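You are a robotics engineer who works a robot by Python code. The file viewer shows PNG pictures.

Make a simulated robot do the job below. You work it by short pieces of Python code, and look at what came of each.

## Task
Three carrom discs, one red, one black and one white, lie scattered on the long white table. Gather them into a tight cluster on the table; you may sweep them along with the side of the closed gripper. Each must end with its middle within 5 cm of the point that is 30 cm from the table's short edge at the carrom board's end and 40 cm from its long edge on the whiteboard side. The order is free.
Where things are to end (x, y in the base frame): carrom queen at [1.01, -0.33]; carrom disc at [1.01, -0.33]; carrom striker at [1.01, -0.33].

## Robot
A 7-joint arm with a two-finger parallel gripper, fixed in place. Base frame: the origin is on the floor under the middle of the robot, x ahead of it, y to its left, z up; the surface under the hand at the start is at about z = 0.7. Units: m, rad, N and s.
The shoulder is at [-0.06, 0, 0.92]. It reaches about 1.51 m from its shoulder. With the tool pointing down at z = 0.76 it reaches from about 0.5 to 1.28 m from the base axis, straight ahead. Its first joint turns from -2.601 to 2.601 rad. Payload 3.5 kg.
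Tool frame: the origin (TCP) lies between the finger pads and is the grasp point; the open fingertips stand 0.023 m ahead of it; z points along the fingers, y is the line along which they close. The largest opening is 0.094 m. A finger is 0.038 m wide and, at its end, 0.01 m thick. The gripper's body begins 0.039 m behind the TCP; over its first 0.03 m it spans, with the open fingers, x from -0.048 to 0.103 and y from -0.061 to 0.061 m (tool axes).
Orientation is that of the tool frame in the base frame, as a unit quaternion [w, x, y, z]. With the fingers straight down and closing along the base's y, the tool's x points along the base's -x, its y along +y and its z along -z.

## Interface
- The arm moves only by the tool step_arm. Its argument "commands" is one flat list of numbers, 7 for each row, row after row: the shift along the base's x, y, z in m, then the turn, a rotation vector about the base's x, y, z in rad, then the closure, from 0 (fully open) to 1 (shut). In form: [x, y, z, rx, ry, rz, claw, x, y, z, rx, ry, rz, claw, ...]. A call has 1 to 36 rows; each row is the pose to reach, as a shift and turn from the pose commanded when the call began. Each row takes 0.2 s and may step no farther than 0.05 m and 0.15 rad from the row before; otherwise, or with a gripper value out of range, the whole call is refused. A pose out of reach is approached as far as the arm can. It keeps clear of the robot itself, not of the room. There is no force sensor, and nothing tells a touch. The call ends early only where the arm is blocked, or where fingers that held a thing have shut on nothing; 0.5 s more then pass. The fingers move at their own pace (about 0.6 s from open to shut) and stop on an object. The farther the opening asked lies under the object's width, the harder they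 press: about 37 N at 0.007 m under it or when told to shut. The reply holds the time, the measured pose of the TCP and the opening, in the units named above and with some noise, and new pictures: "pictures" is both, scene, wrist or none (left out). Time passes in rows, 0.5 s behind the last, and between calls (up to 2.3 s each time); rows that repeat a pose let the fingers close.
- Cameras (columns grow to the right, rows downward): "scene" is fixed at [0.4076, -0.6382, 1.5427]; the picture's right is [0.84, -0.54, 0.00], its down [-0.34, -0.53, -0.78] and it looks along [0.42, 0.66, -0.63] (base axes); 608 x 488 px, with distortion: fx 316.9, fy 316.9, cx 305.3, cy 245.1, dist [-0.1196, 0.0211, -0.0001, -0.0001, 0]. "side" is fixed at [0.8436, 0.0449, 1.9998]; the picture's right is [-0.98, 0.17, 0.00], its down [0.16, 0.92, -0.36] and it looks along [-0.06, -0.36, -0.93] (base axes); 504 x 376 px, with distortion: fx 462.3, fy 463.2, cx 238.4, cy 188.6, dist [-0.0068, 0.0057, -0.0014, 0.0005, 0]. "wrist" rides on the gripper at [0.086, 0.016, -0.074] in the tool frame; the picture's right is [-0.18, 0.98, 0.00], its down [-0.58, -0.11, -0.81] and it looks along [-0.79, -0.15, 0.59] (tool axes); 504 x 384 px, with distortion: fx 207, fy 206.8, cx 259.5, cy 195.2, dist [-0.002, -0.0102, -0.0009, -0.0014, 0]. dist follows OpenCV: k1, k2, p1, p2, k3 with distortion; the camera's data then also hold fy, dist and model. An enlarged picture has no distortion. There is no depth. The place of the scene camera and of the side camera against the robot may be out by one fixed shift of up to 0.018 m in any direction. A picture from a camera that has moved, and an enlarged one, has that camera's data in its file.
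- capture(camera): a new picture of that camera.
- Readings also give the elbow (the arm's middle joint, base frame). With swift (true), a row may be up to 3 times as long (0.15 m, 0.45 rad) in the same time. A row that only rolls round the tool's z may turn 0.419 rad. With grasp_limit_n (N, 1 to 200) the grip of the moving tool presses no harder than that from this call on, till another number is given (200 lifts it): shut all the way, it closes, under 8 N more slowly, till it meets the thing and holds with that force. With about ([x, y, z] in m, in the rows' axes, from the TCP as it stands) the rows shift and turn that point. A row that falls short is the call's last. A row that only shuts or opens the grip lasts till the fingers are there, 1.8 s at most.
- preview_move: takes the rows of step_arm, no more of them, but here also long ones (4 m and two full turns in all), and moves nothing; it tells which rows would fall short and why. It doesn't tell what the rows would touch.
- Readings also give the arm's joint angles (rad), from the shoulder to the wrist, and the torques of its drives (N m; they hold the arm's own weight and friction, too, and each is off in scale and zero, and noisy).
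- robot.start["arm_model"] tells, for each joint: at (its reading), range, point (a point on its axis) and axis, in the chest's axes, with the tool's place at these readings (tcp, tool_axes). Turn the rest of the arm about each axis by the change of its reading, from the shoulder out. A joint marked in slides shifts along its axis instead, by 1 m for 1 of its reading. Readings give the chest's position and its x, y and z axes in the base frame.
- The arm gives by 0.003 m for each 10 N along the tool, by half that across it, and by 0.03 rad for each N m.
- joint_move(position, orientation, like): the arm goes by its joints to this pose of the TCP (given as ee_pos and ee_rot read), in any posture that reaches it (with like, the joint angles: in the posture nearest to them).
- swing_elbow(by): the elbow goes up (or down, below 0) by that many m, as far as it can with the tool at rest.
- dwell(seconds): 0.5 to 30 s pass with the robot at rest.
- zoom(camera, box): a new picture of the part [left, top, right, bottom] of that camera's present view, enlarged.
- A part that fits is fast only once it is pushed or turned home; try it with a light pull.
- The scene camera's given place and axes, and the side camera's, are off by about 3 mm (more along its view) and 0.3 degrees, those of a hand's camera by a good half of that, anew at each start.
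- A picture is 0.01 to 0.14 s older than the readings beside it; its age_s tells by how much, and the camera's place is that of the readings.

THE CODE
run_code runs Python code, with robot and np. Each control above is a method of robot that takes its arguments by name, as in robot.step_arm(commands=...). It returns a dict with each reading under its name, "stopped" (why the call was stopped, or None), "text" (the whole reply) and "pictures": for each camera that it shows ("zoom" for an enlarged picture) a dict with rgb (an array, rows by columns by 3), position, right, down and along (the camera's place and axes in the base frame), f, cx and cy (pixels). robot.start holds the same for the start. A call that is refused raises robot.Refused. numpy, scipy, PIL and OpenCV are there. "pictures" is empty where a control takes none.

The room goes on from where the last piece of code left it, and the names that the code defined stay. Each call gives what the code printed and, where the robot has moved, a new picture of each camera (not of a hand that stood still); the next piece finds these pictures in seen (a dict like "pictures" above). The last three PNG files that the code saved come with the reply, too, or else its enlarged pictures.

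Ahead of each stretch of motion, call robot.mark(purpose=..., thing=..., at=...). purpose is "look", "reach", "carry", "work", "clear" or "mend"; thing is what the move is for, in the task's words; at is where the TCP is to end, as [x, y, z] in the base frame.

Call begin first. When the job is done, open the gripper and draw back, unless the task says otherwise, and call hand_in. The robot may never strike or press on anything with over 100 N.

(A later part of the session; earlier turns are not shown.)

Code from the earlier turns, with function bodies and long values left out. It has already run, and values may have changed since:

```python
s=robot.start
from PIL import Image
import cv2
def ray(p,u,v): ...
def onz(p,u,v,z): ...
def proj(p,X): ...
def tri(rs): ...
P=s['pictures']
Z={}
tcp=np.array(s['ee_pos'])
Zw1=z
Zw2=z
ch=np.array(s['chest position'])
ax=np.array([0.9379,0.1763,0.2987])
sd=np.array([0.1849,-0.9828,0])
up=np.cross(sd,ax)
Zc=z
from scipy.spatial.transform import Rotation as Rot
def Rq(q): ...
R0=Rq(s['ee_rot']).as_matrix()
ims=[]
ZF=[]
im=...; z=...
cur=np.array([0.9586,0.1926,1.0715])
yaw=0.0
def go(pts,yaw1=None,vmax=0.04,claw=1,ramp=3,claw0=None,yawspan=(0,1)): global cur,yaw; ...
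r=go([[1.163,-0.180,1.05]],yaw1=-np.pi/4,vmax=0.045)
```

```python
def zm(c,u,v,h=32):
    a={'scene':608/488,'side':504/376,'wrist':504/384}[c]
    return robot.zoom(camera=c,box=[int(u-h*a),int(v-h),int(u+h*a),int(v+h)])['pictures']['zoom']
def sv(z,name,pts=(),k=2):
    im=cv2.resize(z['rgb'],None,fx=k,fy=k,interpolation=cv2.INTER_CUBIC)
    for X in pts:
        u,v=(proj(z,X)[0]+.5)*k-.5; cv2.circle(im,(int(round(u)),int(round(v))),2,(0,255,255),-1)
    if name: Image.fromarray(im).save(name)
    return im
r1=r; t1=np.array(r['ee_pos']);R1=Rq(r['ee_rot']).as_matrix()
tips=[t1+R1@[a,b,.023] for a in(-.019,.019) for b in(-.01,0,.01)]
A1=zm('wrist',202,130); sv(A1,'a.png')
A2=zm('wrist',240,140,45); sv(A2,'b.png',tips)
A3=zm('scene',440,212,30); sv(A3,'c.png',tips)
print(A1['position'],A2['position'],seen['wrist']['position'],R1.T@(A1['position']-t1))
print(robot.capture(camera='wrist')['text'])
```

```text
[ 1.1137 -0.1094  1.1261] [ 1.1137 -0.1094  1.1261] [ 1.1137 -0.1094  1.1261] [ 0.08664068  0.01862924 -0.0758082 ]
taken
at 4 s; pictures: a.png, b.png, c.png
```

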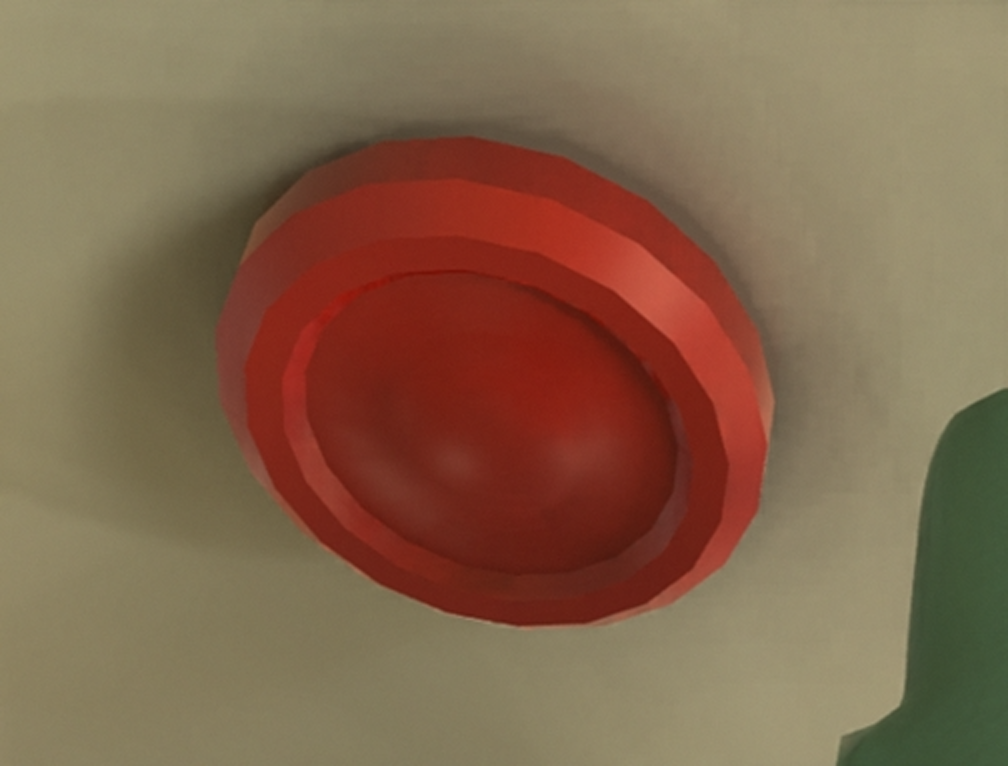

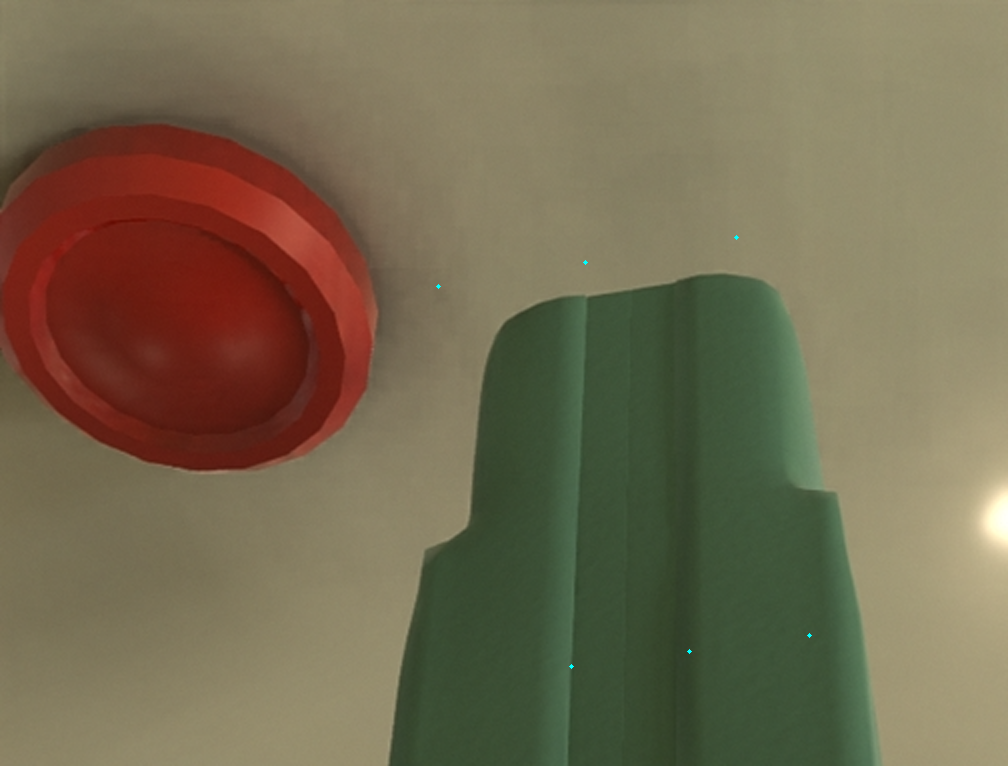

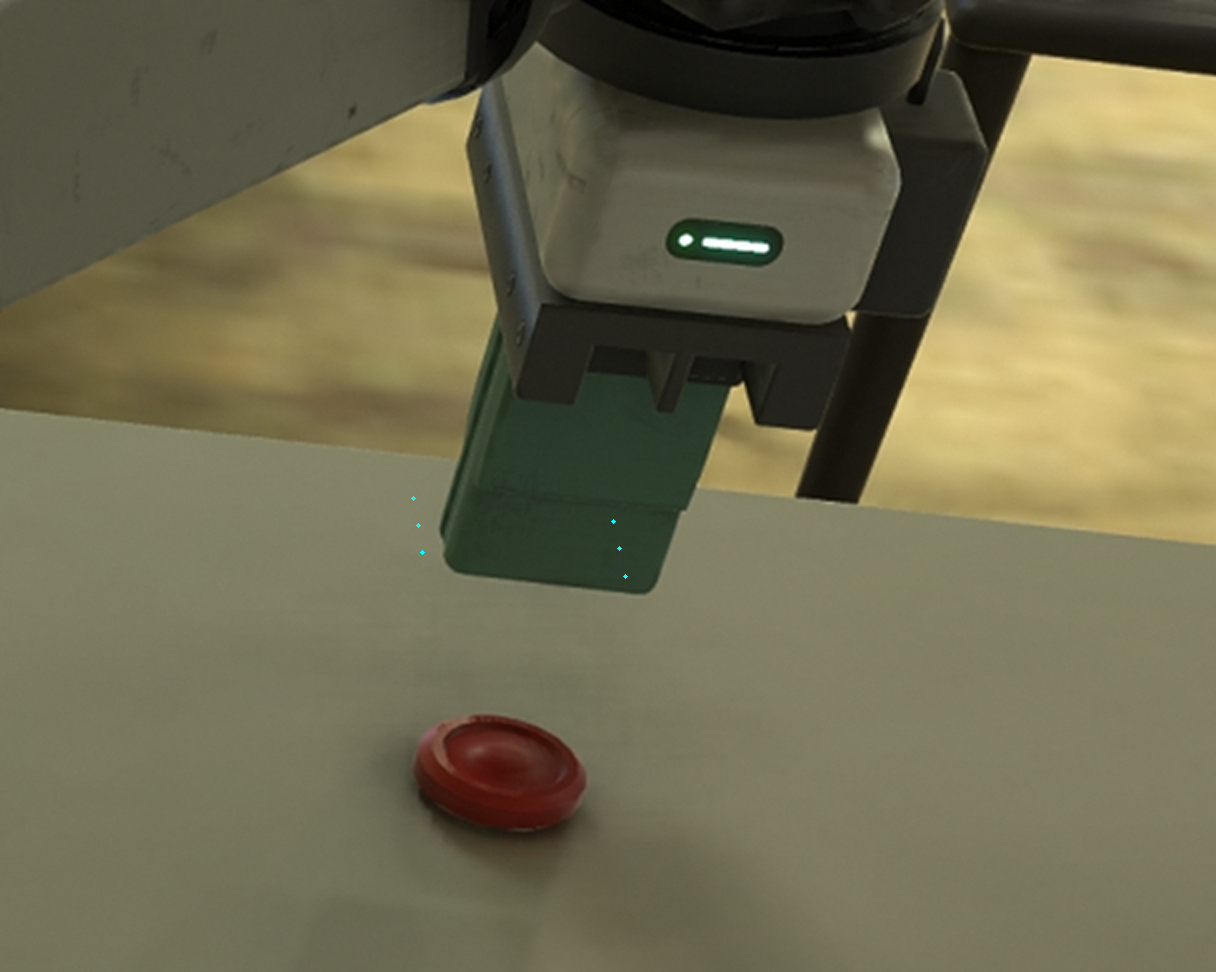

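```python
def tool_from(z):
    Cw=np.array([z['right'],z['down'],z['along']]).T
    Ct=R0.T@np.array([P['wrist']['right'],P['wrist']['down'],P['wrist']['along']]).T
    R=Cw@Ct.T
    return z['position']-R@np.array([.086,.016,-.074]),R
T1,RR1=tool_from(A1); print(T1,RR1, tool_from(P['wrist'])[0])
def circ(p,uv,zz):
    X=np.array([onz(p,u,v,zz)[:2] for u,v in uv]); 
    a=np.linalg.lstsq(np.c_[2*X,np.ones(len(X))],(X**2).sum(1),rcond=None)[0]
    c=a[:2]; rr=np.linalg.norm(X-c,axis=1); return c,rr.mean(),rr.std()
top=np.array([(245,372),(262,310),(310,262),(390,238),(470,237),(550,253),(620,290),(680,338),(715,395),(729,465),(720,525),(685,578),(620,613),(530,626),(440,608),(250,430)])/2
mid=np.array([(218,335),(240,262),(300,208),(370,183),(455,179),(545,196),(635,237),(703,298),(750,370),(768,445)])/2
for zz in(1.0,1.004,1.008): print(zz,circ(A1,top,zz),circ(A1,mid,zz-.0025))
o,d=ray(A3,550/2,584/2); F=T1+RR1@[0,-.009,.0225]
sh=(F-o)-d*((F-o)@d); print('scene shift',sh)
o,d=ray(Z['red','scene'],309.5,246)
c,_,_=circ(A1,top,1.004); dw=np.r_[c,1.004]-A1['position']; dw/=np.linalg.norm(dw)
print(tri([(o+sh,d),(A1['position'],dw)]))
print(tri([ray(Zw2,255,193),(A1['position'],dw)]))
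print(tri([ray(Z['red','side'],248,192),(A1['position'],dw)]))
# diameter from side camera
for n,uv in dict(red=[(197,197),(308,190)],black=[(704-504,192),(806-504,192)],white=[(1199.5-1008,186),(1332-1008,186)]).items():
    print(n,np.linalg.norm(onz(Z[n,'side'],*uv[0],1.0)-onz(Z[n,'side'],*uv[1],1.0)))
print(proj(A2,T1+RR1@[.019,0,.023])*2,proj(A2,T1+RR1@[.018,0,.023])*2)
```

```text
[ 1.16359949 -0.18112073  1.05197779] [[-7.10477080e-01  7.03790067e-01  7.98669867e-04]
 [ 7.03649283e-01  7.10586207e-01  2.19578667e-03]
 [ 9.22073976e-04  2.04407429e-03 -1.00013798e+00]] [0.95963642 0.19322046 1.07185314]
1.0 (array([ 1.13304108, -0.21323605]), np.float64(0.014622895331927436), np.float64(0.00013155140601930313)) (array([ 1.1330693, -0.2135293]), np.float64(0.016735770672553593), np.float64(7.631608103367239e-05))
1.004 (array([ 1.13242757, -0.20994228]), np.float64(0.014159044568029112), np.float64(0.00012737848275143644)) (array([ 1.13246683, -0.21029044]), np.float64(0.016215217930041454), np.float64(7.394233045709998e-05))
1.008 (array([ 1.13181405, -0.20664851]), np.float64(0.013695193804128893), np.float64(0.0001232055594836054)) (array([ 1.13186436, -0.20705158]), np.float64(0.01569466518750227), np.float64(7.15685798805958e-05))
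scene shift [-0.00071203  0.00786157  0.00567977]
(array([ 1.13103929, -0.20524322,  1.00872341]), [np.float64(0.0008654663485824963), np.float64(0.0008654663485827607)])
(array([ 1.13185681, -0.20607798,  1.00850443]), [np.float64(0.00017742217881011832), np.float64(0.00017742217881004131)])
(array([ 1.1302478 , -0.21525179,  0.99551301]), [np.float64(0.0035750812100487166), np.float64(0.0035750812100487353)])
red 0.03197123639220725
black 0.030704833777540977
white 0.041374990509771996
[[623.83384051 269.19101644]] [[627.02739913 282.2104409 ]]
at 4 s; pictures: none, as the robot has not moved
```

```python
low=np.array([(255,225),(310,170),(385,141),(472,136),(565,155),(645,193),(715,255),(760,330)])/2
for zz in(1.004,1.002,1.000): print(zz,circ(A1,low,zz))
robot.mark(purpose='reach',thing='red carrom disc (queen)',at=[1.158,-0.178,1.0265])
r=go([[1.158,-0.178,1.0265]],vmax=0.01,ramp=2)
B1=zm('wrist',225,150,50); T2,RR2=tool_from(B1); print(T2)
sv(B1,'a.png')
B3=zm('scene',436,222,30); sv(B3,'c.png')
```

```text
1.004 (array([ 1.1316055 , -0.20506804]), np.float64(0.015468279269481487), np.float64(6.824290893071955e-05))
1.002 (array([ 1.1318988 , -0.20663508]), np.float64(0.015721649937297896), np.float64(6.93607288967588e-05))
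1.0 (array([ 1.13219209, -0.20820212]), np.float64(0.015975020605097142), np.float64(7.047854886288465e-05))
4 rows; aim [ 1.158  -0.178   1.0265] 
 time: 4.8
ee_pos: [1.1589, -0.1791, 1.0273]
ee_rot: [-0.002, 0.38, 0.925, 0.001]
finger_gap: 0.0
joint angles: [0.145, 1.794, 0.34, 0.382, 0.0, -1.796, 0.637]
joint torques: [2.96, 48.55, 6.71, 10.29, 0.76, 0.31, -0.39]
elbow: [1.0621, -0.1642, 1.1815]
joints allow a turn about the tool's z of: [2.269, -3.491]
chest position: [-0.0598, 0.0004, 0.9196]
chest axes: [[1.0, 0.0, -0.0001], [0.0, 1.0, 0.0001], [0.0001, -0.0001, 1.0]]
[ 1.15886716 -0.17678634  1.02747586]
at 5 s; pictures: scene, wrist, side, a.png, c.png
```

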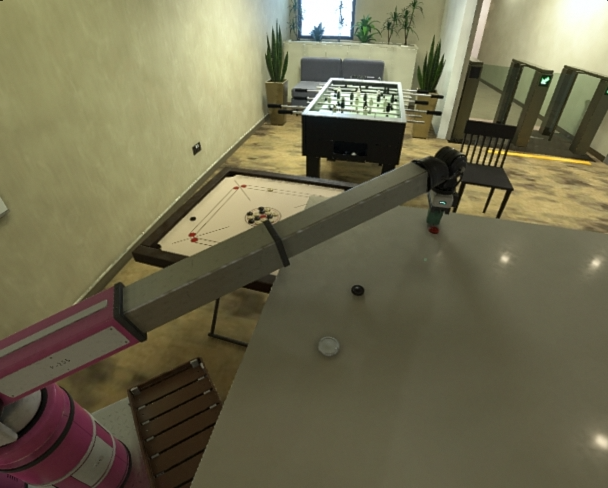

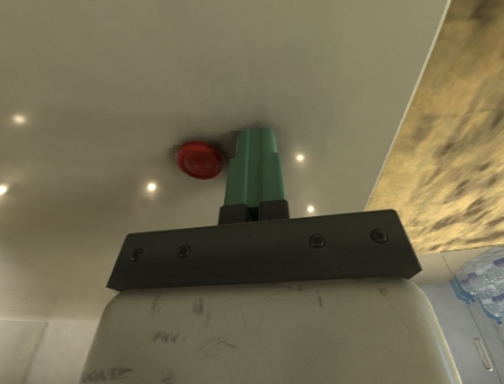

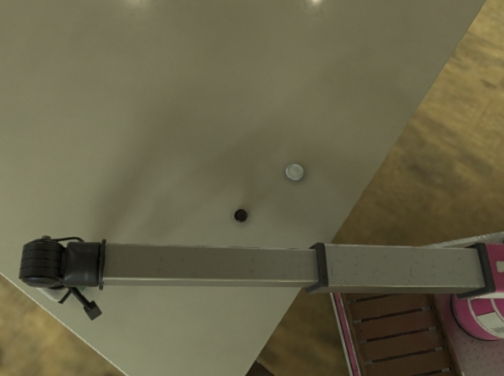

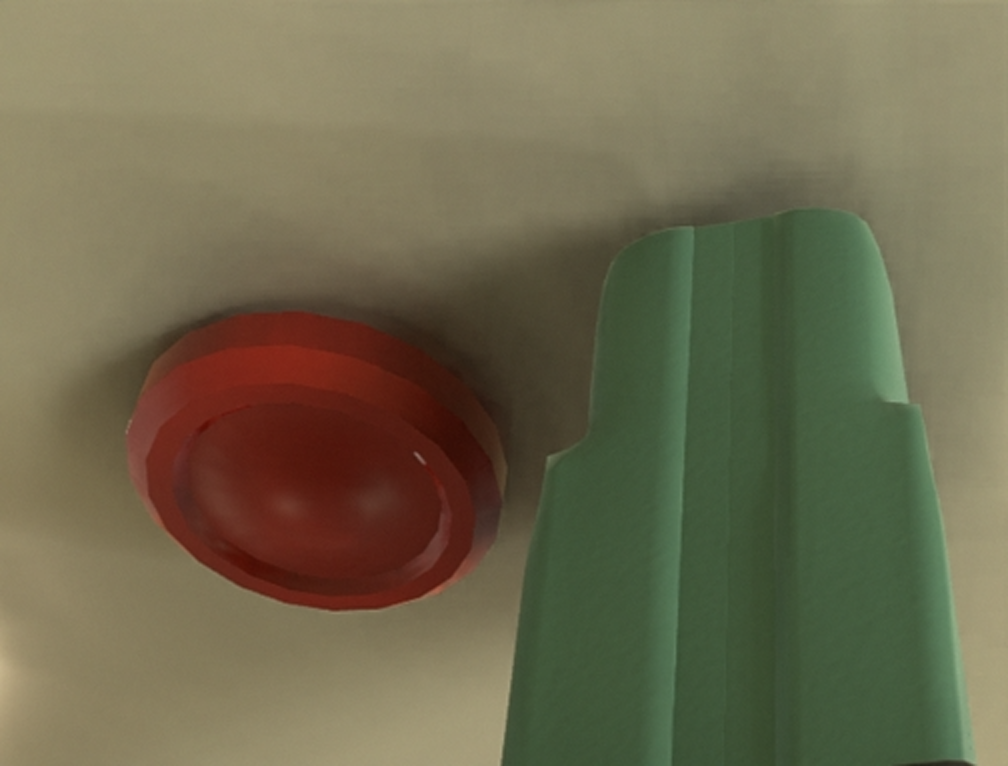

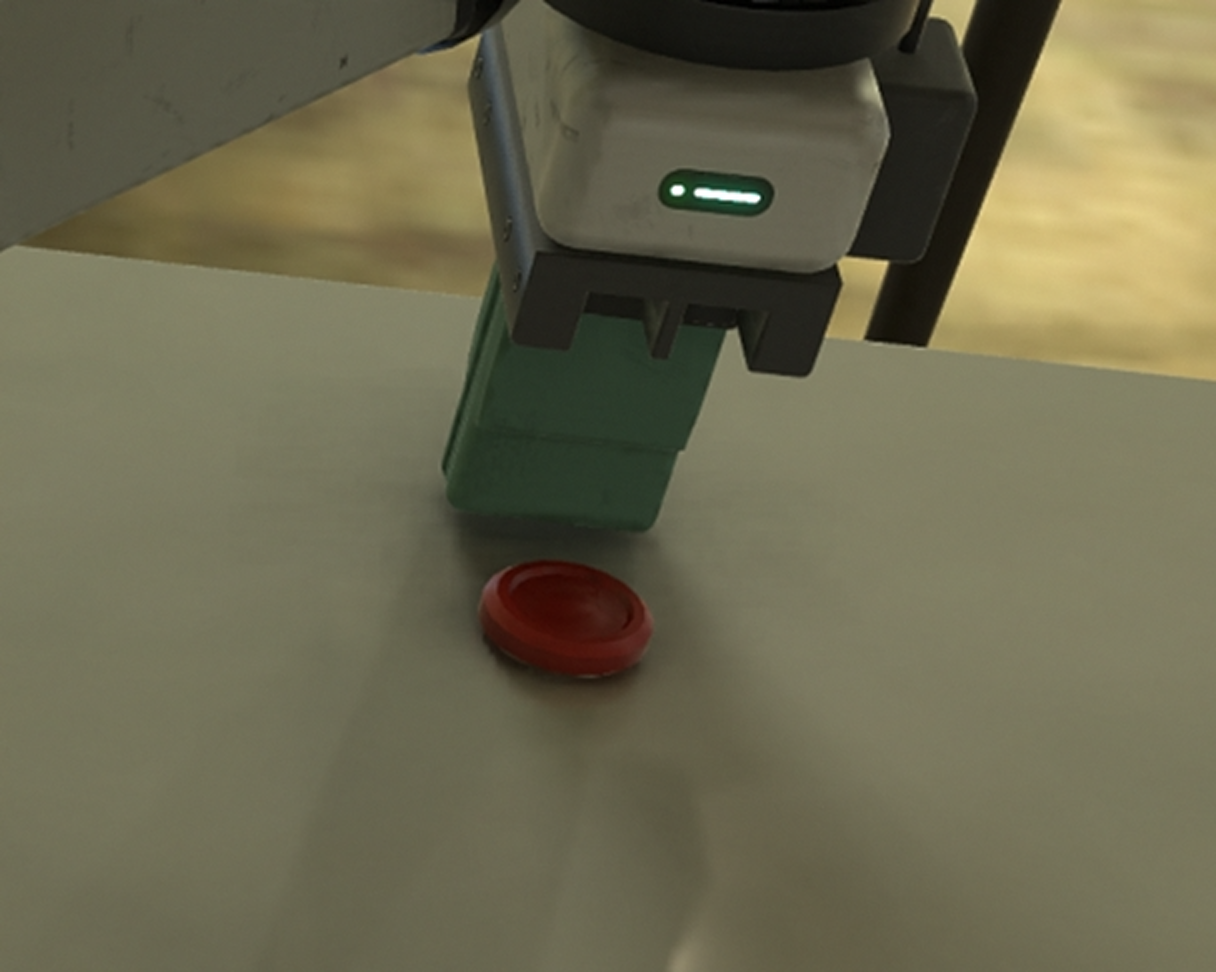

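```python
top2=np.array([(146,465),(160,428),(200,398),(255,384),(310,385),(365,397),(415,421),(450,452),(470,488),(473,528),(460,563),(430,592),(380,607),(320,608),(255,592)])/2
for zz in(1.006,1.008,1.010): print(zz,circ(B1,top2,zz),circ(A1,top,zz))
acc=np.mean([zm('scene',434,226,20)['rgb'].astype(float) for i in range(6)],0)
g=acc; lo,hi=30,125
im=np.clip((g-lo)/(hi-lo),0,1)*255
Image.fromarray(cv2.resize(im.astype(np.uint8),None,fx=2,fy=2,interpolation=cv2.INTER_CUBIC)).save('c.png')
q=cv2.GaussianBlur(g[...,1]/(g[...,0]+1),(0,0),1.2); m=np.median(q)
Image.fromarray(cv2.resize((np.clip((q-m)/0.14+.4,0,1)*255).astype(np.uint8),None,fx=2,fy=2,interpolation=cv2.INTER_CUBIC)).save('d.png')
```

```text
1.006 (array([ 1.13227438, -0.20750264]), np.float64(0.013701940464297829), np.float64(0.00018022720306241745)) (array([ 1.13212081, -0.20829539]), np.float64(0.013927119186079567), np.float64(0.0001252920211174978))
1.008 (array([ 1.13178487, -0.20535599]), np.float64(0.013414988831541182), np.float64(0.00017645281137505776)) (array([ 1.13181405, -0.20664851]), np.float64(0.013695193804128893), np.float64(0.0001232055594836054))
1.01 (array([ 1.13129535, -0.20320934]), np.float64(0.013128037198775151), np.float64(0.0001726784196881948)) (array([ 1.1315073 , -0.20500162]), np.float64(0.013463268422178135), np.float64(0.00012111909784970255))
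at 5 s; pictures: c.png, d.png
```

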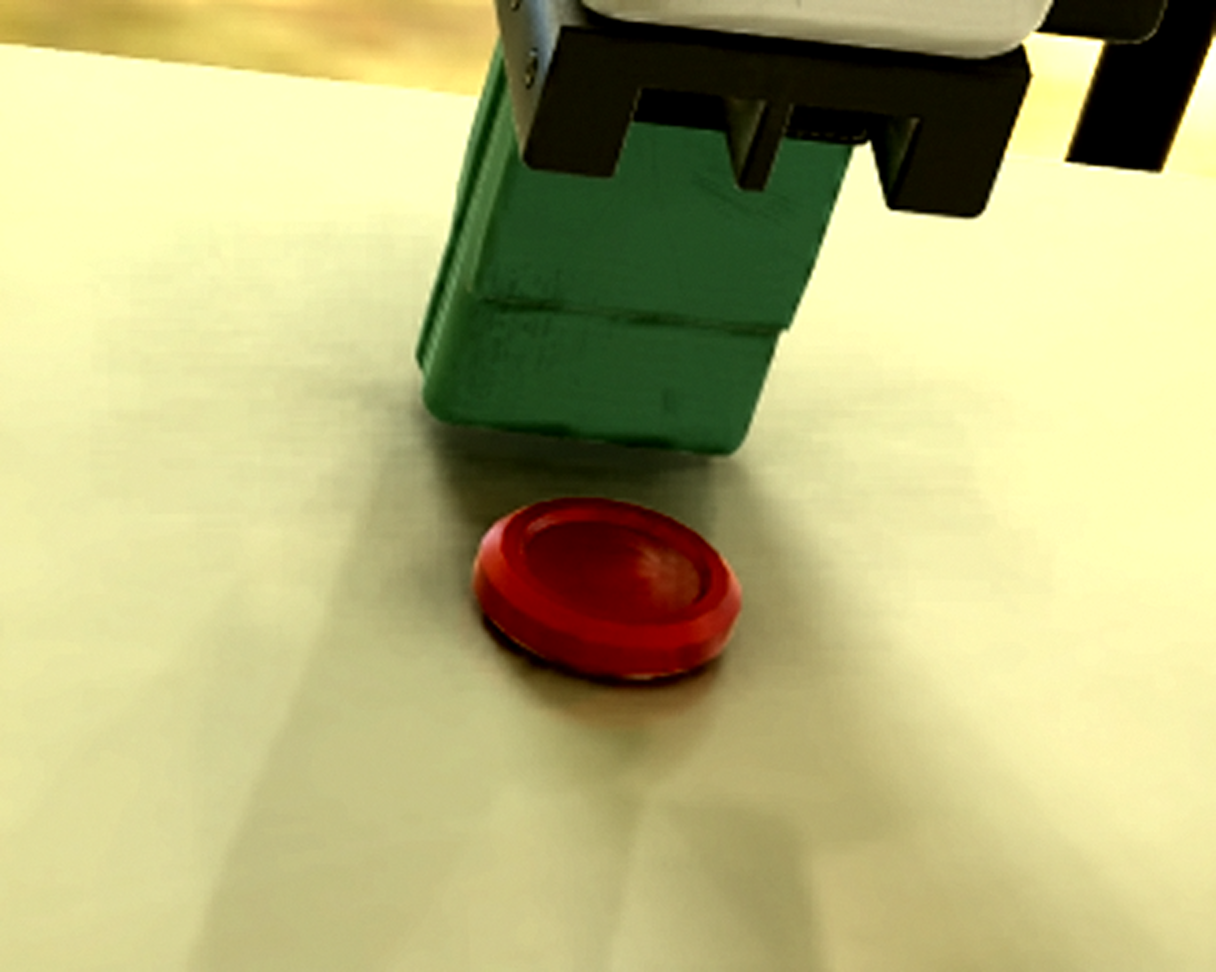

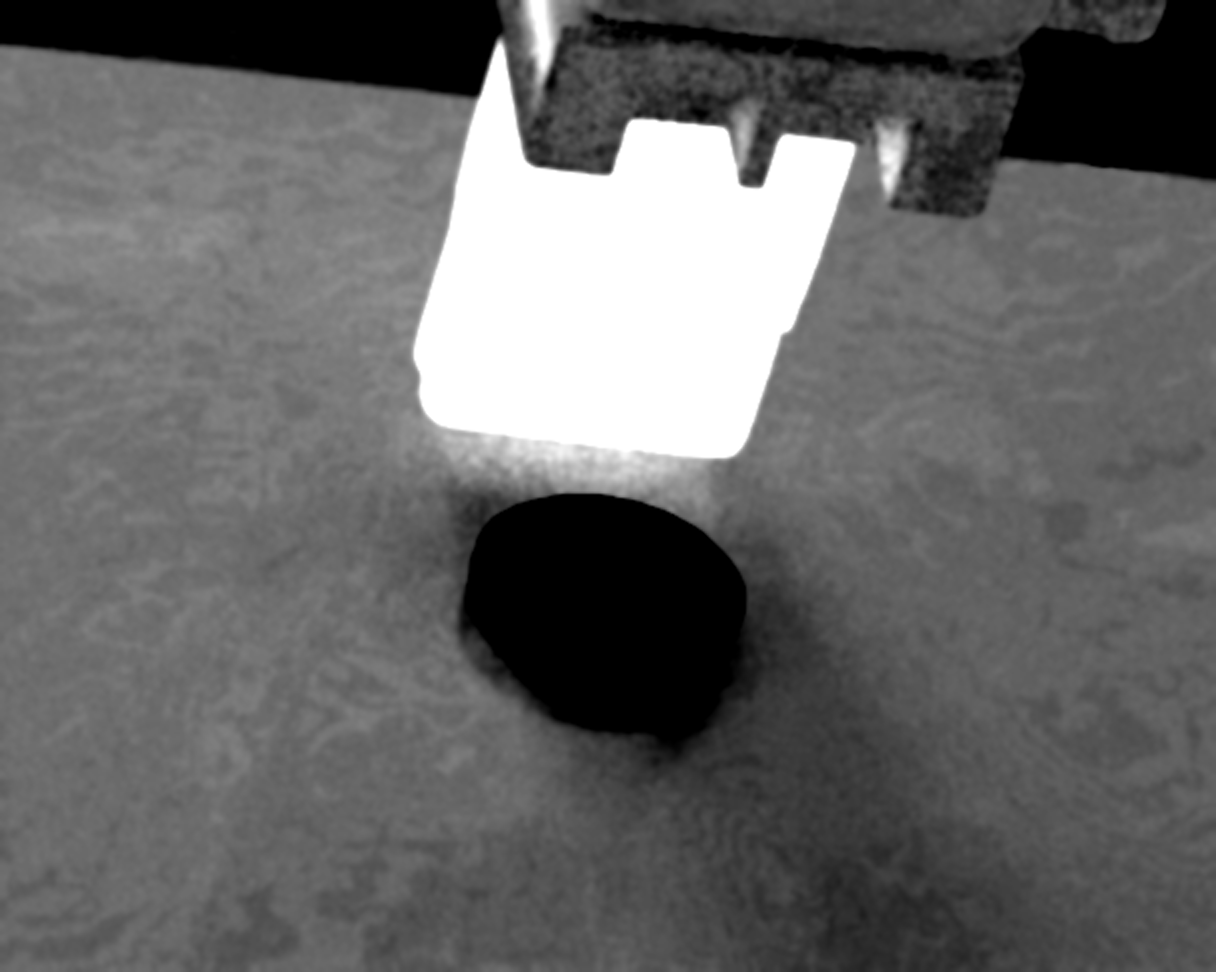

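```python
C3=zm('scene',434,226,20)
from scipy.optimize import least_squares
# scene: finger front-bottom edge mid at (584,441) in the 2x picture
def shifted(p,uv,X):
    o,d=ray(p,*uv); q=dict(p); q['position']=o+(X-o)-d*((X-o)@d); return q
for xw in(.018,.019):
  for tipz in (.0225,):
    ps=shifted(C3,(584/2,441/2),T2+RR2@[0,-.009,tipz])
    pw=shifted(B1,(733/2,222/2),T2+RR2@[xw,0,.023])
    c,_,_=circ(pw,top2,1.007); dw=np.r_[c,1.007]-pw['position']; dw/=np.linalg.norm(dw)
    X,e=tri([ray(ps,611/2,567/2),(pw['position'],dw)])
    print(X,e,RR2.T@(X-T2),circ(pw,top2,X[2]),ps['position']-C3['position'],pw['position']-B1['position'])
ang=np.linspace(0,2*np.pi,24)
ring=lambda c,r,z:[np.array([c[0]+r*np.cos(a),c[1]+r*np.sin(a),z]) for a in ang]
pts=[T2+RR2@[a,b,cz] for a in(-.019,.019) for b in(-.01,0,.01) for cz in(.023,.005)]
sv(ps,'c.png',pts+ring(X,.0135,X[2])+ring(X,.0155,X[2]-.006))
```

```text
[ 1.13107752 -0.20521635  1.00712039] [np.float64(0.0005808882413893632), np.float64(0.000580888241389551)] [-0.0002368  -0.03979057  0.02029864] (array([ 1.13156276, -0.20582711]), np.float64(0.013503565107468743), np.float64(0.00017761789120524052)) [-0.00103976  0.00748216  0.00474303] [-0.00037321  0.00019151 -0.00026224]
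[ 1.13084112 -0.20502598  1.00684248] [np.float64(0.00017377500956300315), np.float64(0.00017377500956310796)] [ 6.51804487e-05 -3.98218950e-02  2.05765234e-02] (array([ 1.13098628, -0.20520869]), np.float64(0.01347697377616234), np.float64(0.00017726812459566596)) [-0.00103976  0.00748216  0.00474303] [-0.00090433  0.000611   -0.0007255 ]
at 5 s; pictures: c.png
```

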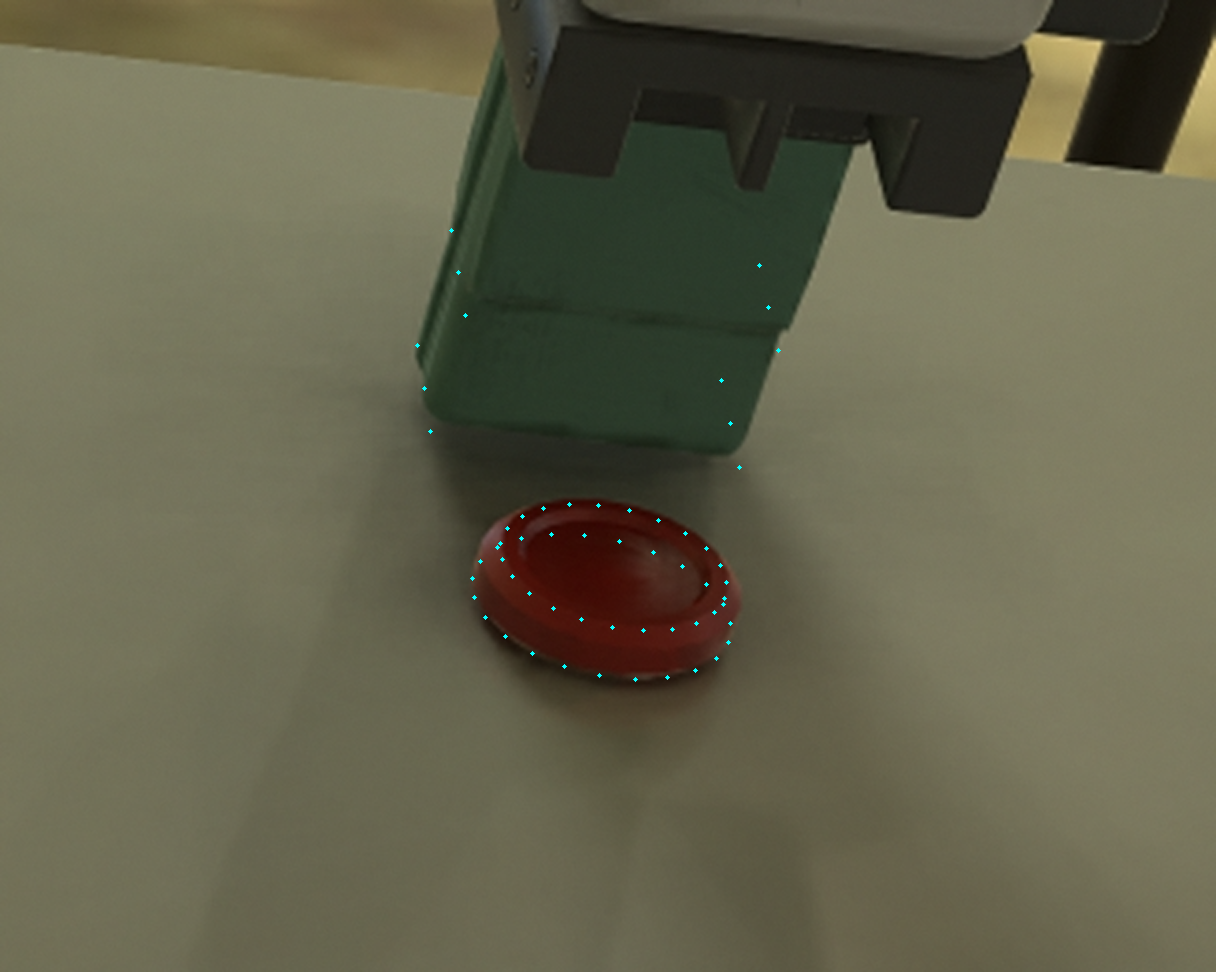

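```python
ZS=1.0235
robot.mark(purpose='work',thing='red carrom disc (queen)',at=[1.045,-0.296,ZS])
r=go([[1.153,-0.183,ZS],[1.115,-0.223,ZS]],vmax=0.012,ramp=3)
B1=zm('wrist',225,150,50); T2,RR2=tool_from(B1); print(T2)
sv(B1,'a.png')
u,v=proj(P['scene'],cur-[0,0,.023])[0]; B3=zm('scene',u,v,24); sv(B3,'c.png')
```

```text
8 rows; aim [ 1.115  -0.223   1.0235] 
 time: 6.8
ee_pos: [1.1153, -0.2231, 1.0243]
ee_rot: [-0.002, 0.38, 0.925, 0.001]
finger_gap: 0.0
joint angles: [0.188, 1.799, 0.323, 0.365, 0.002, -1.799, 0.593]
joint torques: [3.15, 47.76, 7.53, 11.04, 0.87, 0.22, -0.38]
elbow: [1.0201, -0.2056, 1.1752]
joints allow a turn about the tool's z of: [2.269, -3.491]
chest position: [-0.0599, 0.0003, 0.9196]
chest axes: [[1.0, 0.0, 0.0], [0.0, 1.0, 0.0002], [0.0, -0.0002, 1.0]]
[ 1.11577563 -0.22311021  1.02453205]
at 7 s; pictures: scene, wrist, side, a.png, c.png
```

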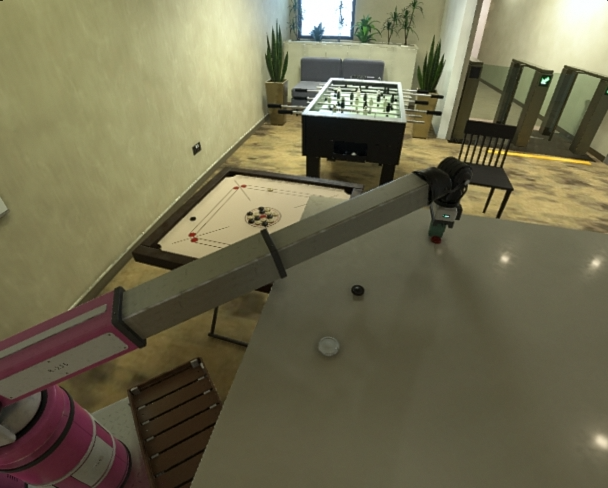

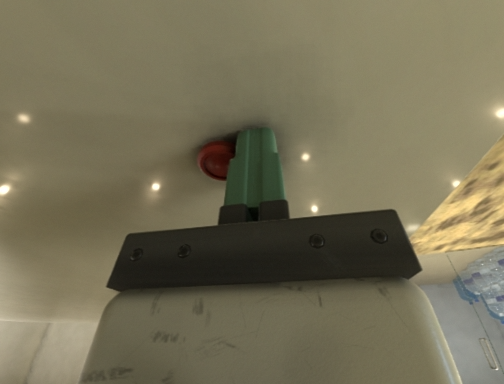

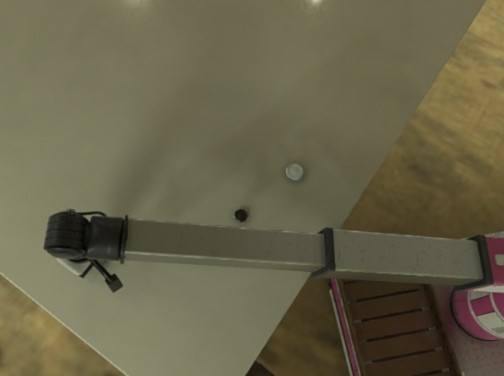

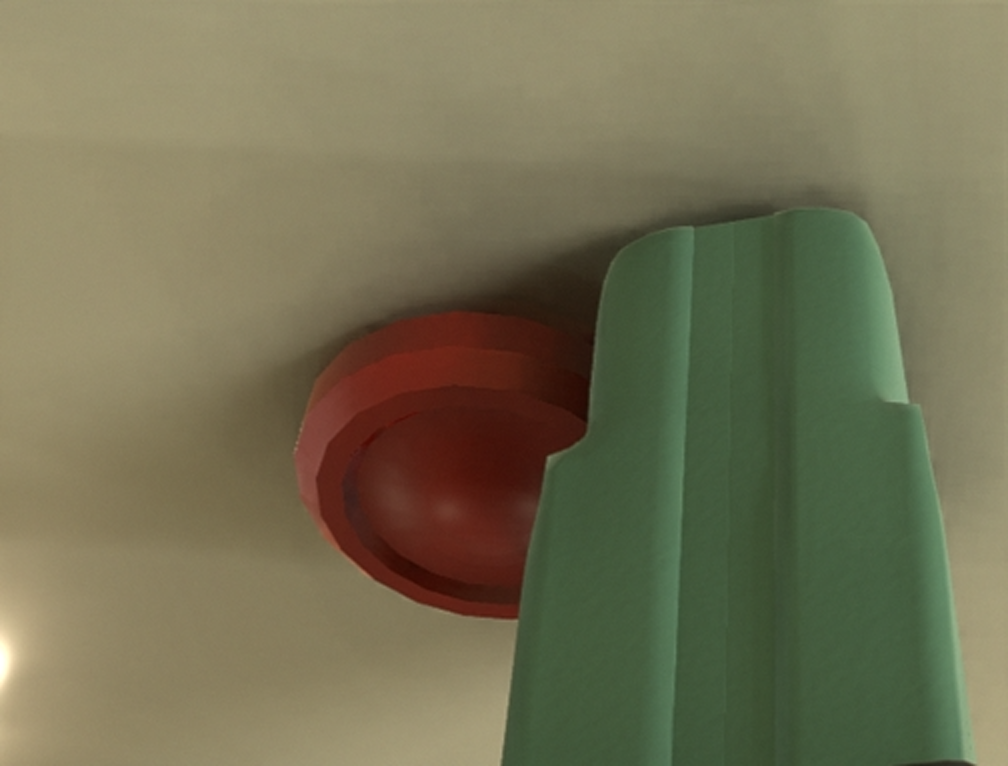

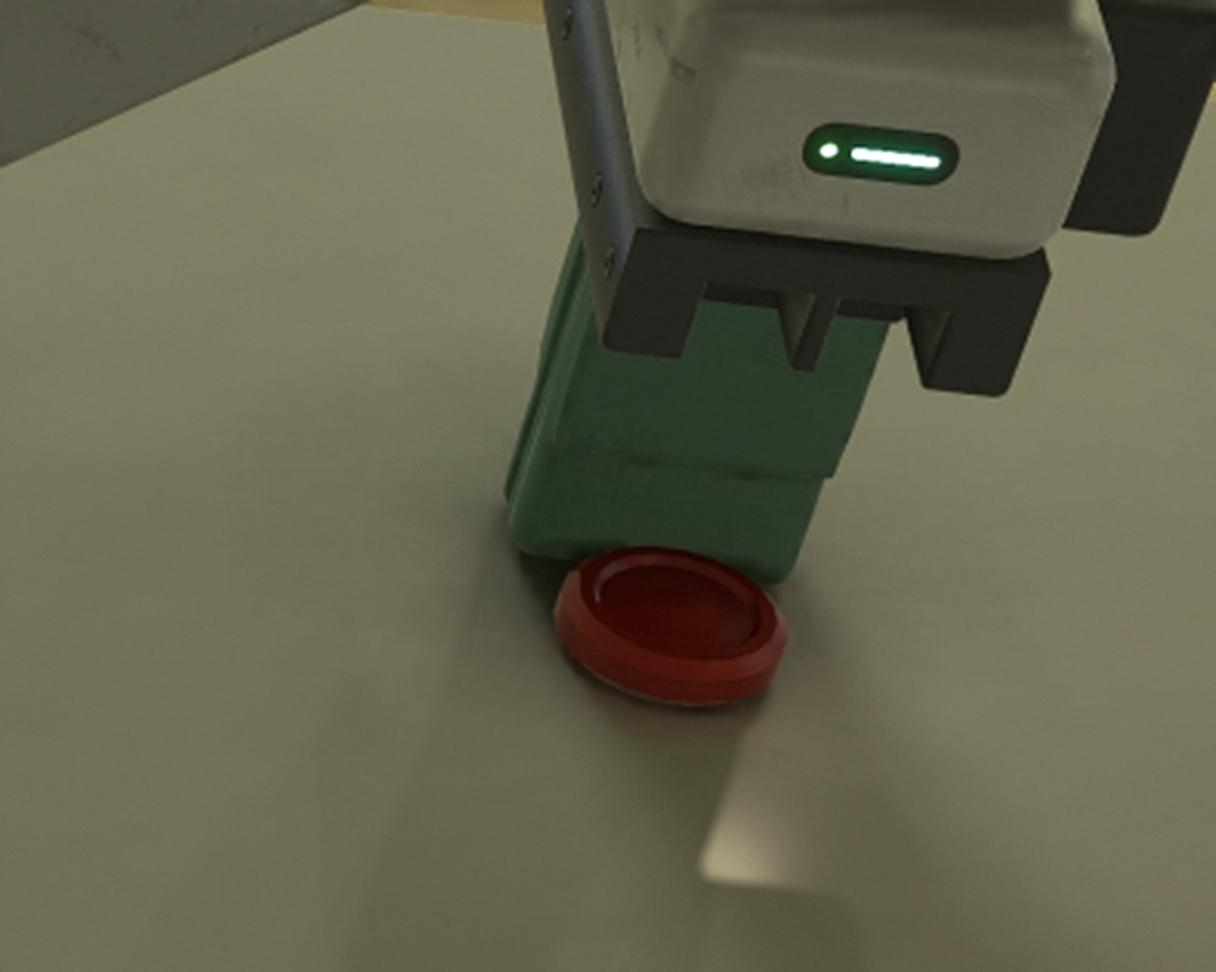

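```python
robot.mark(purpose='work',thing='red carrom disc (queen)',at=[1.047,-0.300,ZS])
r=go([[1.047,-0.300,ZS]],vmax=0.016,ramp=3)
B1=zm('wrist',225,150,50); T2,RR2=tool_from(B1); print(T2)
u,v=proj(P['scene'],cur-[0,0,.023])[0]; B3=zm('scene',u,v,24)
Image.fromarray(np.hstack([B1['rgb'],B3['rgb'][50:50+B1['rgb'].shape[0]]])).save('a.png')
red0=np.array([1.131,-0.2052,1.007])
off={'scene':red0-onz(Z['red','scene'],309.5,246,1.007),'side':red0-onz(Z['red','side'],248,192,1.007)}
print(off)
print('white',onz(Z['white','side'],259,181,1.007)+off['side'],onz(Z['white','scene'],308,230,1.007)+off['scene'])
print('black',onz(Z['black','side'],251,188,1.007)+off['side'],onz(Z['black','scene'],313,231,1.007)+off['scene'])
```

```text
9 rows; aim [ 1.047  -0.3     1.0235] 
 time: 8.9
ee_pos: [1.0473, -0.2999, 1.0239]
ee_rot: [-0.002, 0.38, 0.925, 0.001]
finger_gap: 0.0
joint angles: [0.265, 1.808, 0.3, 0.34, 0.002, -1.808, 0.517]
joint torques: [2.81, 45.84, 7.45, 9.81, 0.77, 0.29, -0.39]
elbow: [0.9542, -0.2718, 1.1726]
joints allow a turn about the tool's z of: [2.443, -3.491]
chest position: [-0.0599, 0.0002, 0.9196]
chest axes: [[1.0, 0.0, 0.0], [0.0, 1.0, 0.0003], [0.0, -0.0003, 1.0]]
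[ 1.04909397 -0.29828633  1.02331157]
{'scene': array([0.00574837, 0.01093997, 0.        ]), 'side': array([0.00761554, 0.00604595, 0.        ])}
white [ 0.64587105 -0.34981197  1.007     ] [ 0.64243314 -0.35264087  1.007     ]
black [ 0.78932386 -0.26594592  1.007     ] [ 0.7875744  -0.26729983  1.007     ]
at 9 s; pictures: scene, wrist, side, a.png
```

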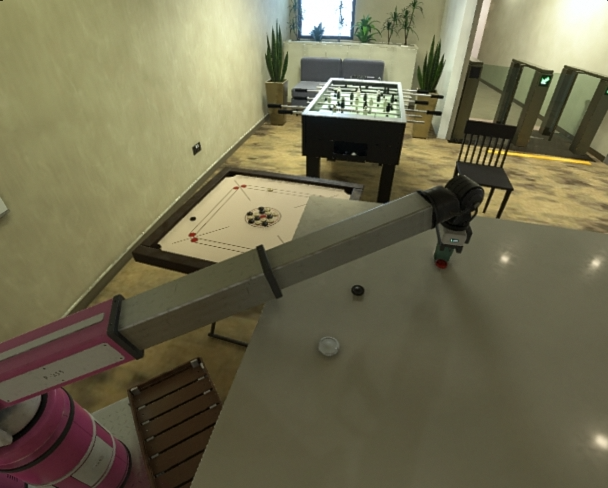

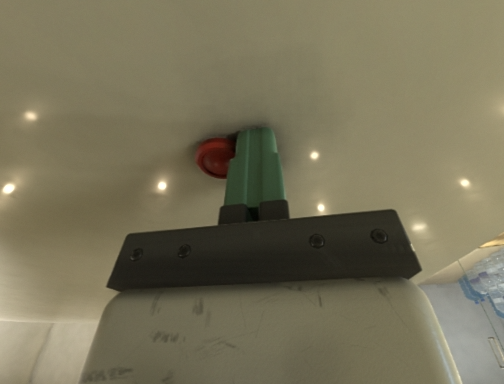

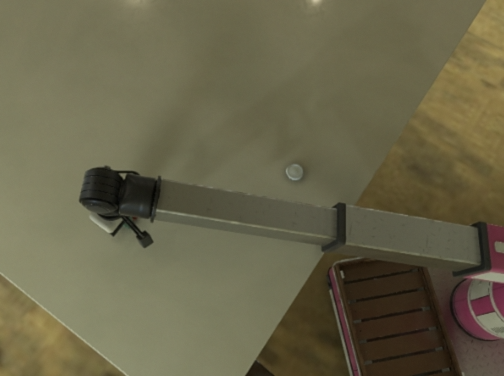

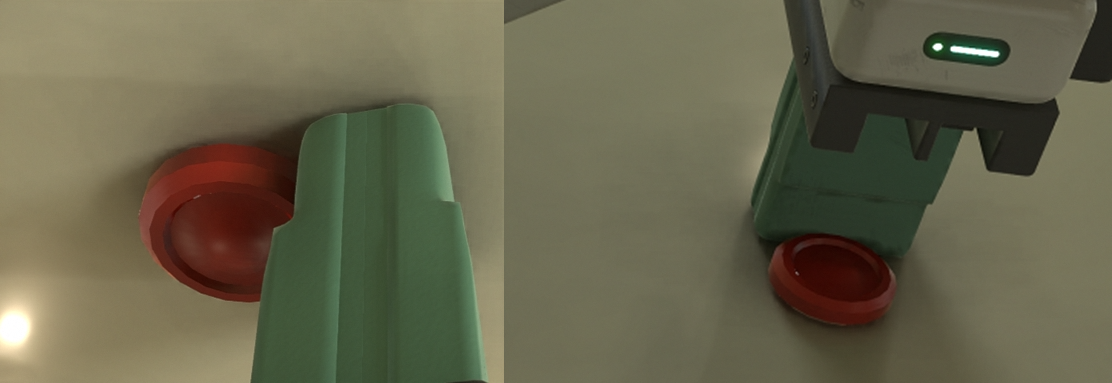

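```python
def hop(end,yaw1,back,zt=1.058,n=17):
    global cur,yaw
    end=np.array(end); rows=[]; S=lambda x:(lambda t:t*t*(3-2*t))(np.clip(x,0,1))
    for i in range(1,n+1):
        h=S((i-2)/(n-4)); upk=S(i/3.5); dn=S((i-(n-4))/4)
        xy=(cur[:2]+np.array(back)*S(i/2))*(1-h)+end[:2]*h
        zz=cur[2]+(zt-cur[2])*upk+(end[2]-zt)*dn
        rows+=[xy[0]-cur[0],xy[1]-cur[1],zz-cur[2],0,0,(yaw1-yaw)*h,1]
    rows=[float(x) for x in rows]
    pv=robot.preview_move(commands=rows)['text']; print(pv); assert 'every row' in pv
    r=robot.step_arm(commands=rows); cur=end.copy(); yaw=yaw1; print(r['text']); return r
robot.mark(purpose='reach',thing='white carrom disc (striker)',at=[0.596,-0.351,1.029])
r=hop([0.596,-0.351,1.029],-np.pi/2,[0.004,0.004],n=19)
B1=zm('wrist',290,140,50); T2,RR2=tool_from(B1); print(T2)
sv(B1,'a.png')
u,v=proj(P['scene'],cur+[0.02,0,-.023])[0]; B3=zm('scene',u,v,36); sv(B3,'c.png')
```

```text
every row is in reach
time: 13.1
ee_pos: [0.5931, -0.3506, 1.0298]
ee_rot: [0.0, 0.706, 0.709, -0.001]
finger_gap: 0.0
joint angles: [0.49, 1.936, 0.11, 0.145, -0.002, -1.934, 1.077]
joint torques: [3.22, 31.42, 12.79, 15.06, 0.73, 0.44, -0.5]
elbow: [0.5138, -0.3045, 1.1715]
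joints allow a turn about the tool's z of: [1.92, -0.698]
chest position: [-0.0602, 0.0002, 0.9196]
chest axes: [[1.0, 0.0, 0.0003], [0.0, 1.0, 0.0004], [-0.0003, -0.0004, 1.0]]
[ 0.59575022 -0.34925209  1.03117955]
at 13 s; pictures: scene, wrist, side, a.png, c.png
```

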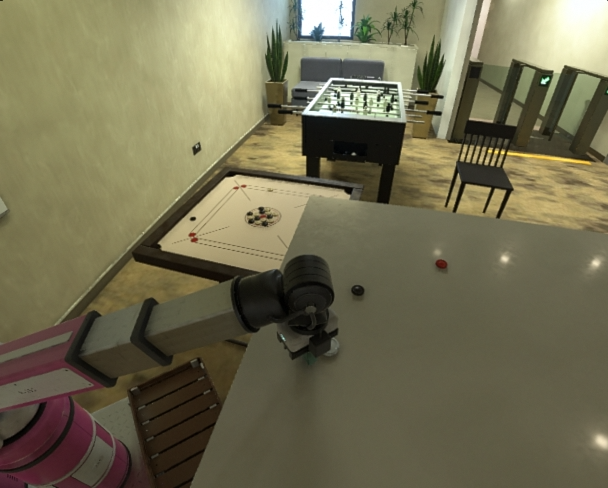

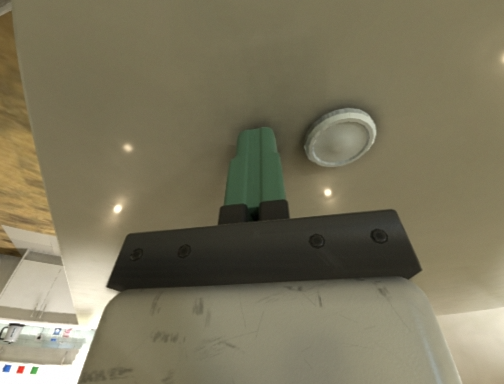

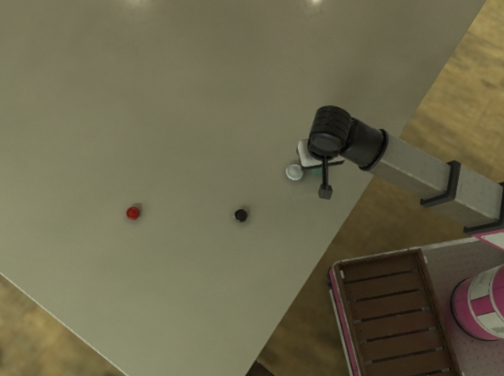

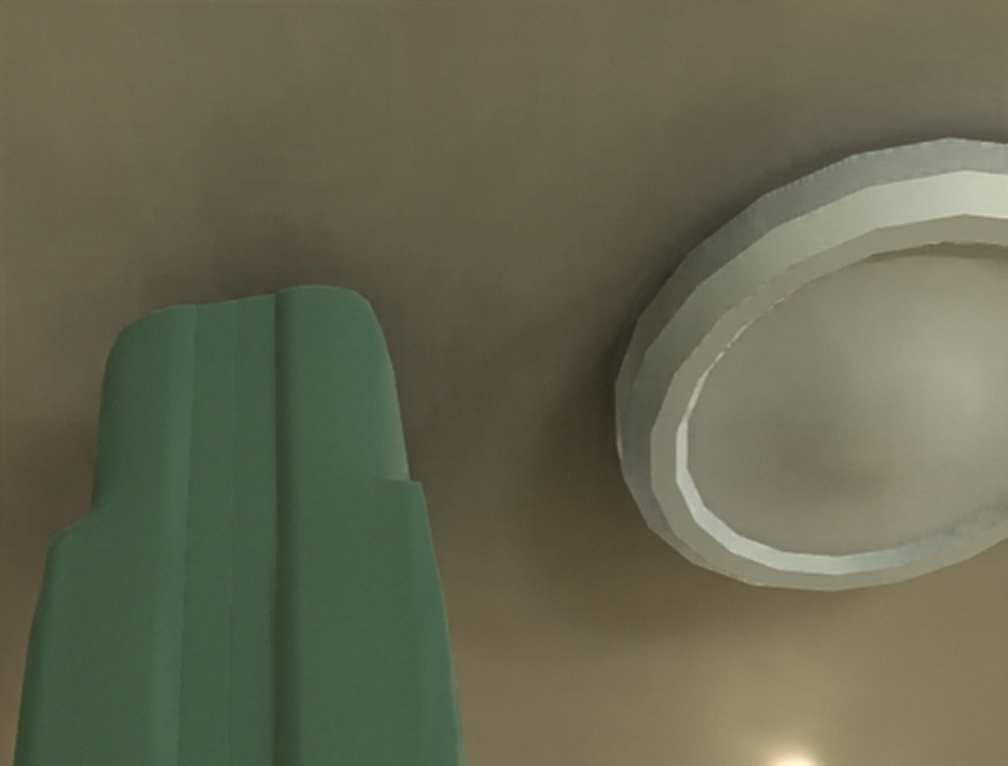

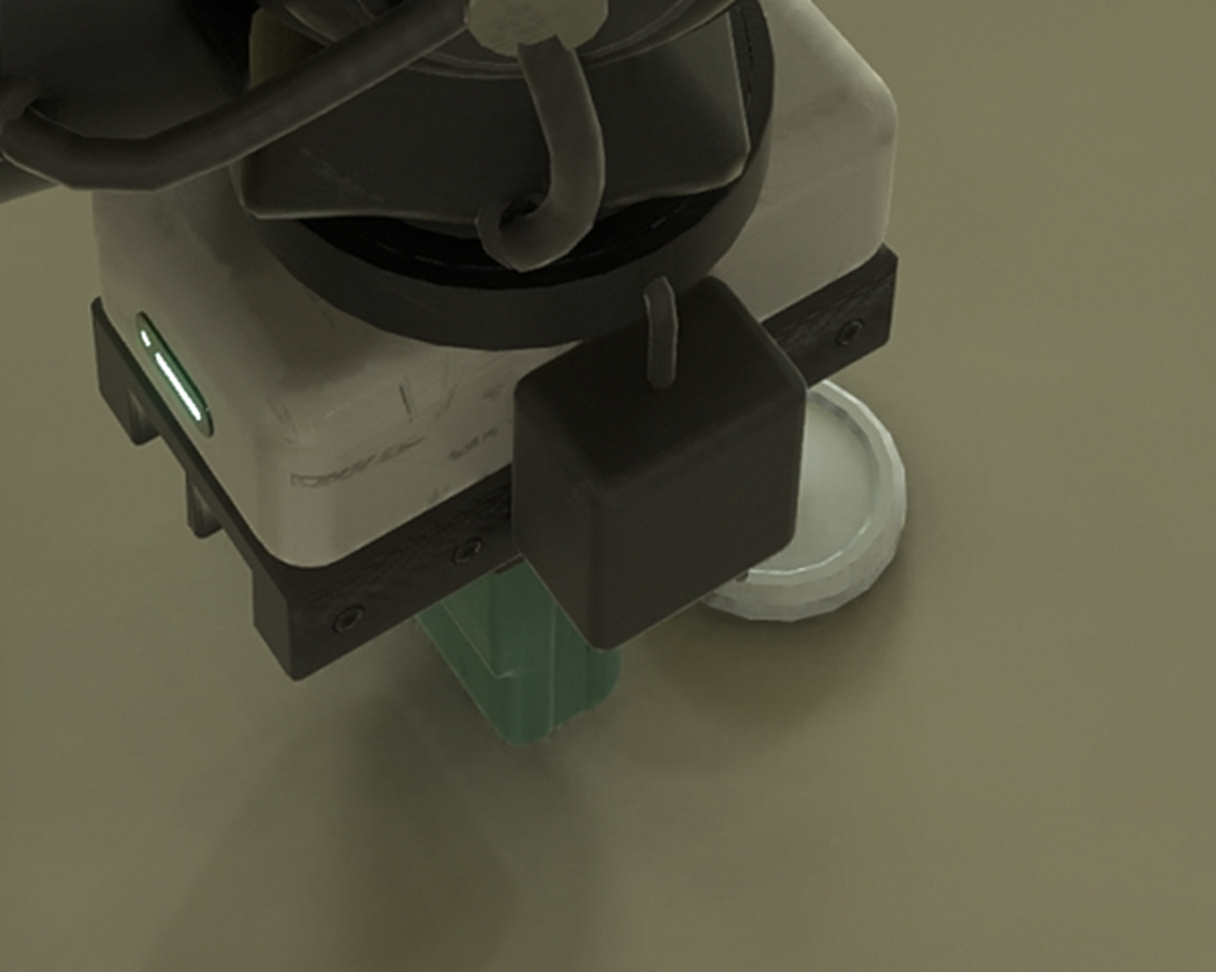

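```python
wt=np.array([(965,214),(880,226),(795,263),(722,317),(673,372),(651,430),(650,485),(668,527),(705,560),(760,583),(835,589),(920,574)])/2
wm=np.array([(960,169),(865,185),(775,227),(697,287),(645,355),(623,420)])/2
for zz in(1.005,1.007,1.009): print(zz,circ(B1,wt,zz),circ(B1,wm,zz-.002))
B2=zm('wrist',340,137,34); sv(B2,'a.png')
S1=zm('side',302,172,24); sv(S1,'b.png')
S2=zm('side',133,213,24); sv(S2,'c.png')
```

```text
1.005 (array([ 0.64471225, -0.35523239]), np.float64(0.019016772732299545), np.float64(8.611890806642834e-05)) (array([ 0.64504175, -0.35506297]), np.float64(0.02118347186325835), np.float64(5.4585195349356476e-05))
1.007 (array([ 0.64404133, -0.35338389]), np.float64(0.018636056561483694), np.float64(8.439480580284457e-05)) (array([ 0.64437753, -0.35325408]), np.float64(0.020767702052408132), np.float64(5.3513847059834676e-05))
1.009 (array([ 0.64337042, -0.3515354 ]), np.float64(0.018255340390672767), np.float64(8.267070353923398e-05)) (array([ 0.64371332, -0.35144519]), np.float64(0.02035193224151886), np.float64(5.244249877043209e-05))
at 13 s; pictures: a.png, b.png, c.png
```

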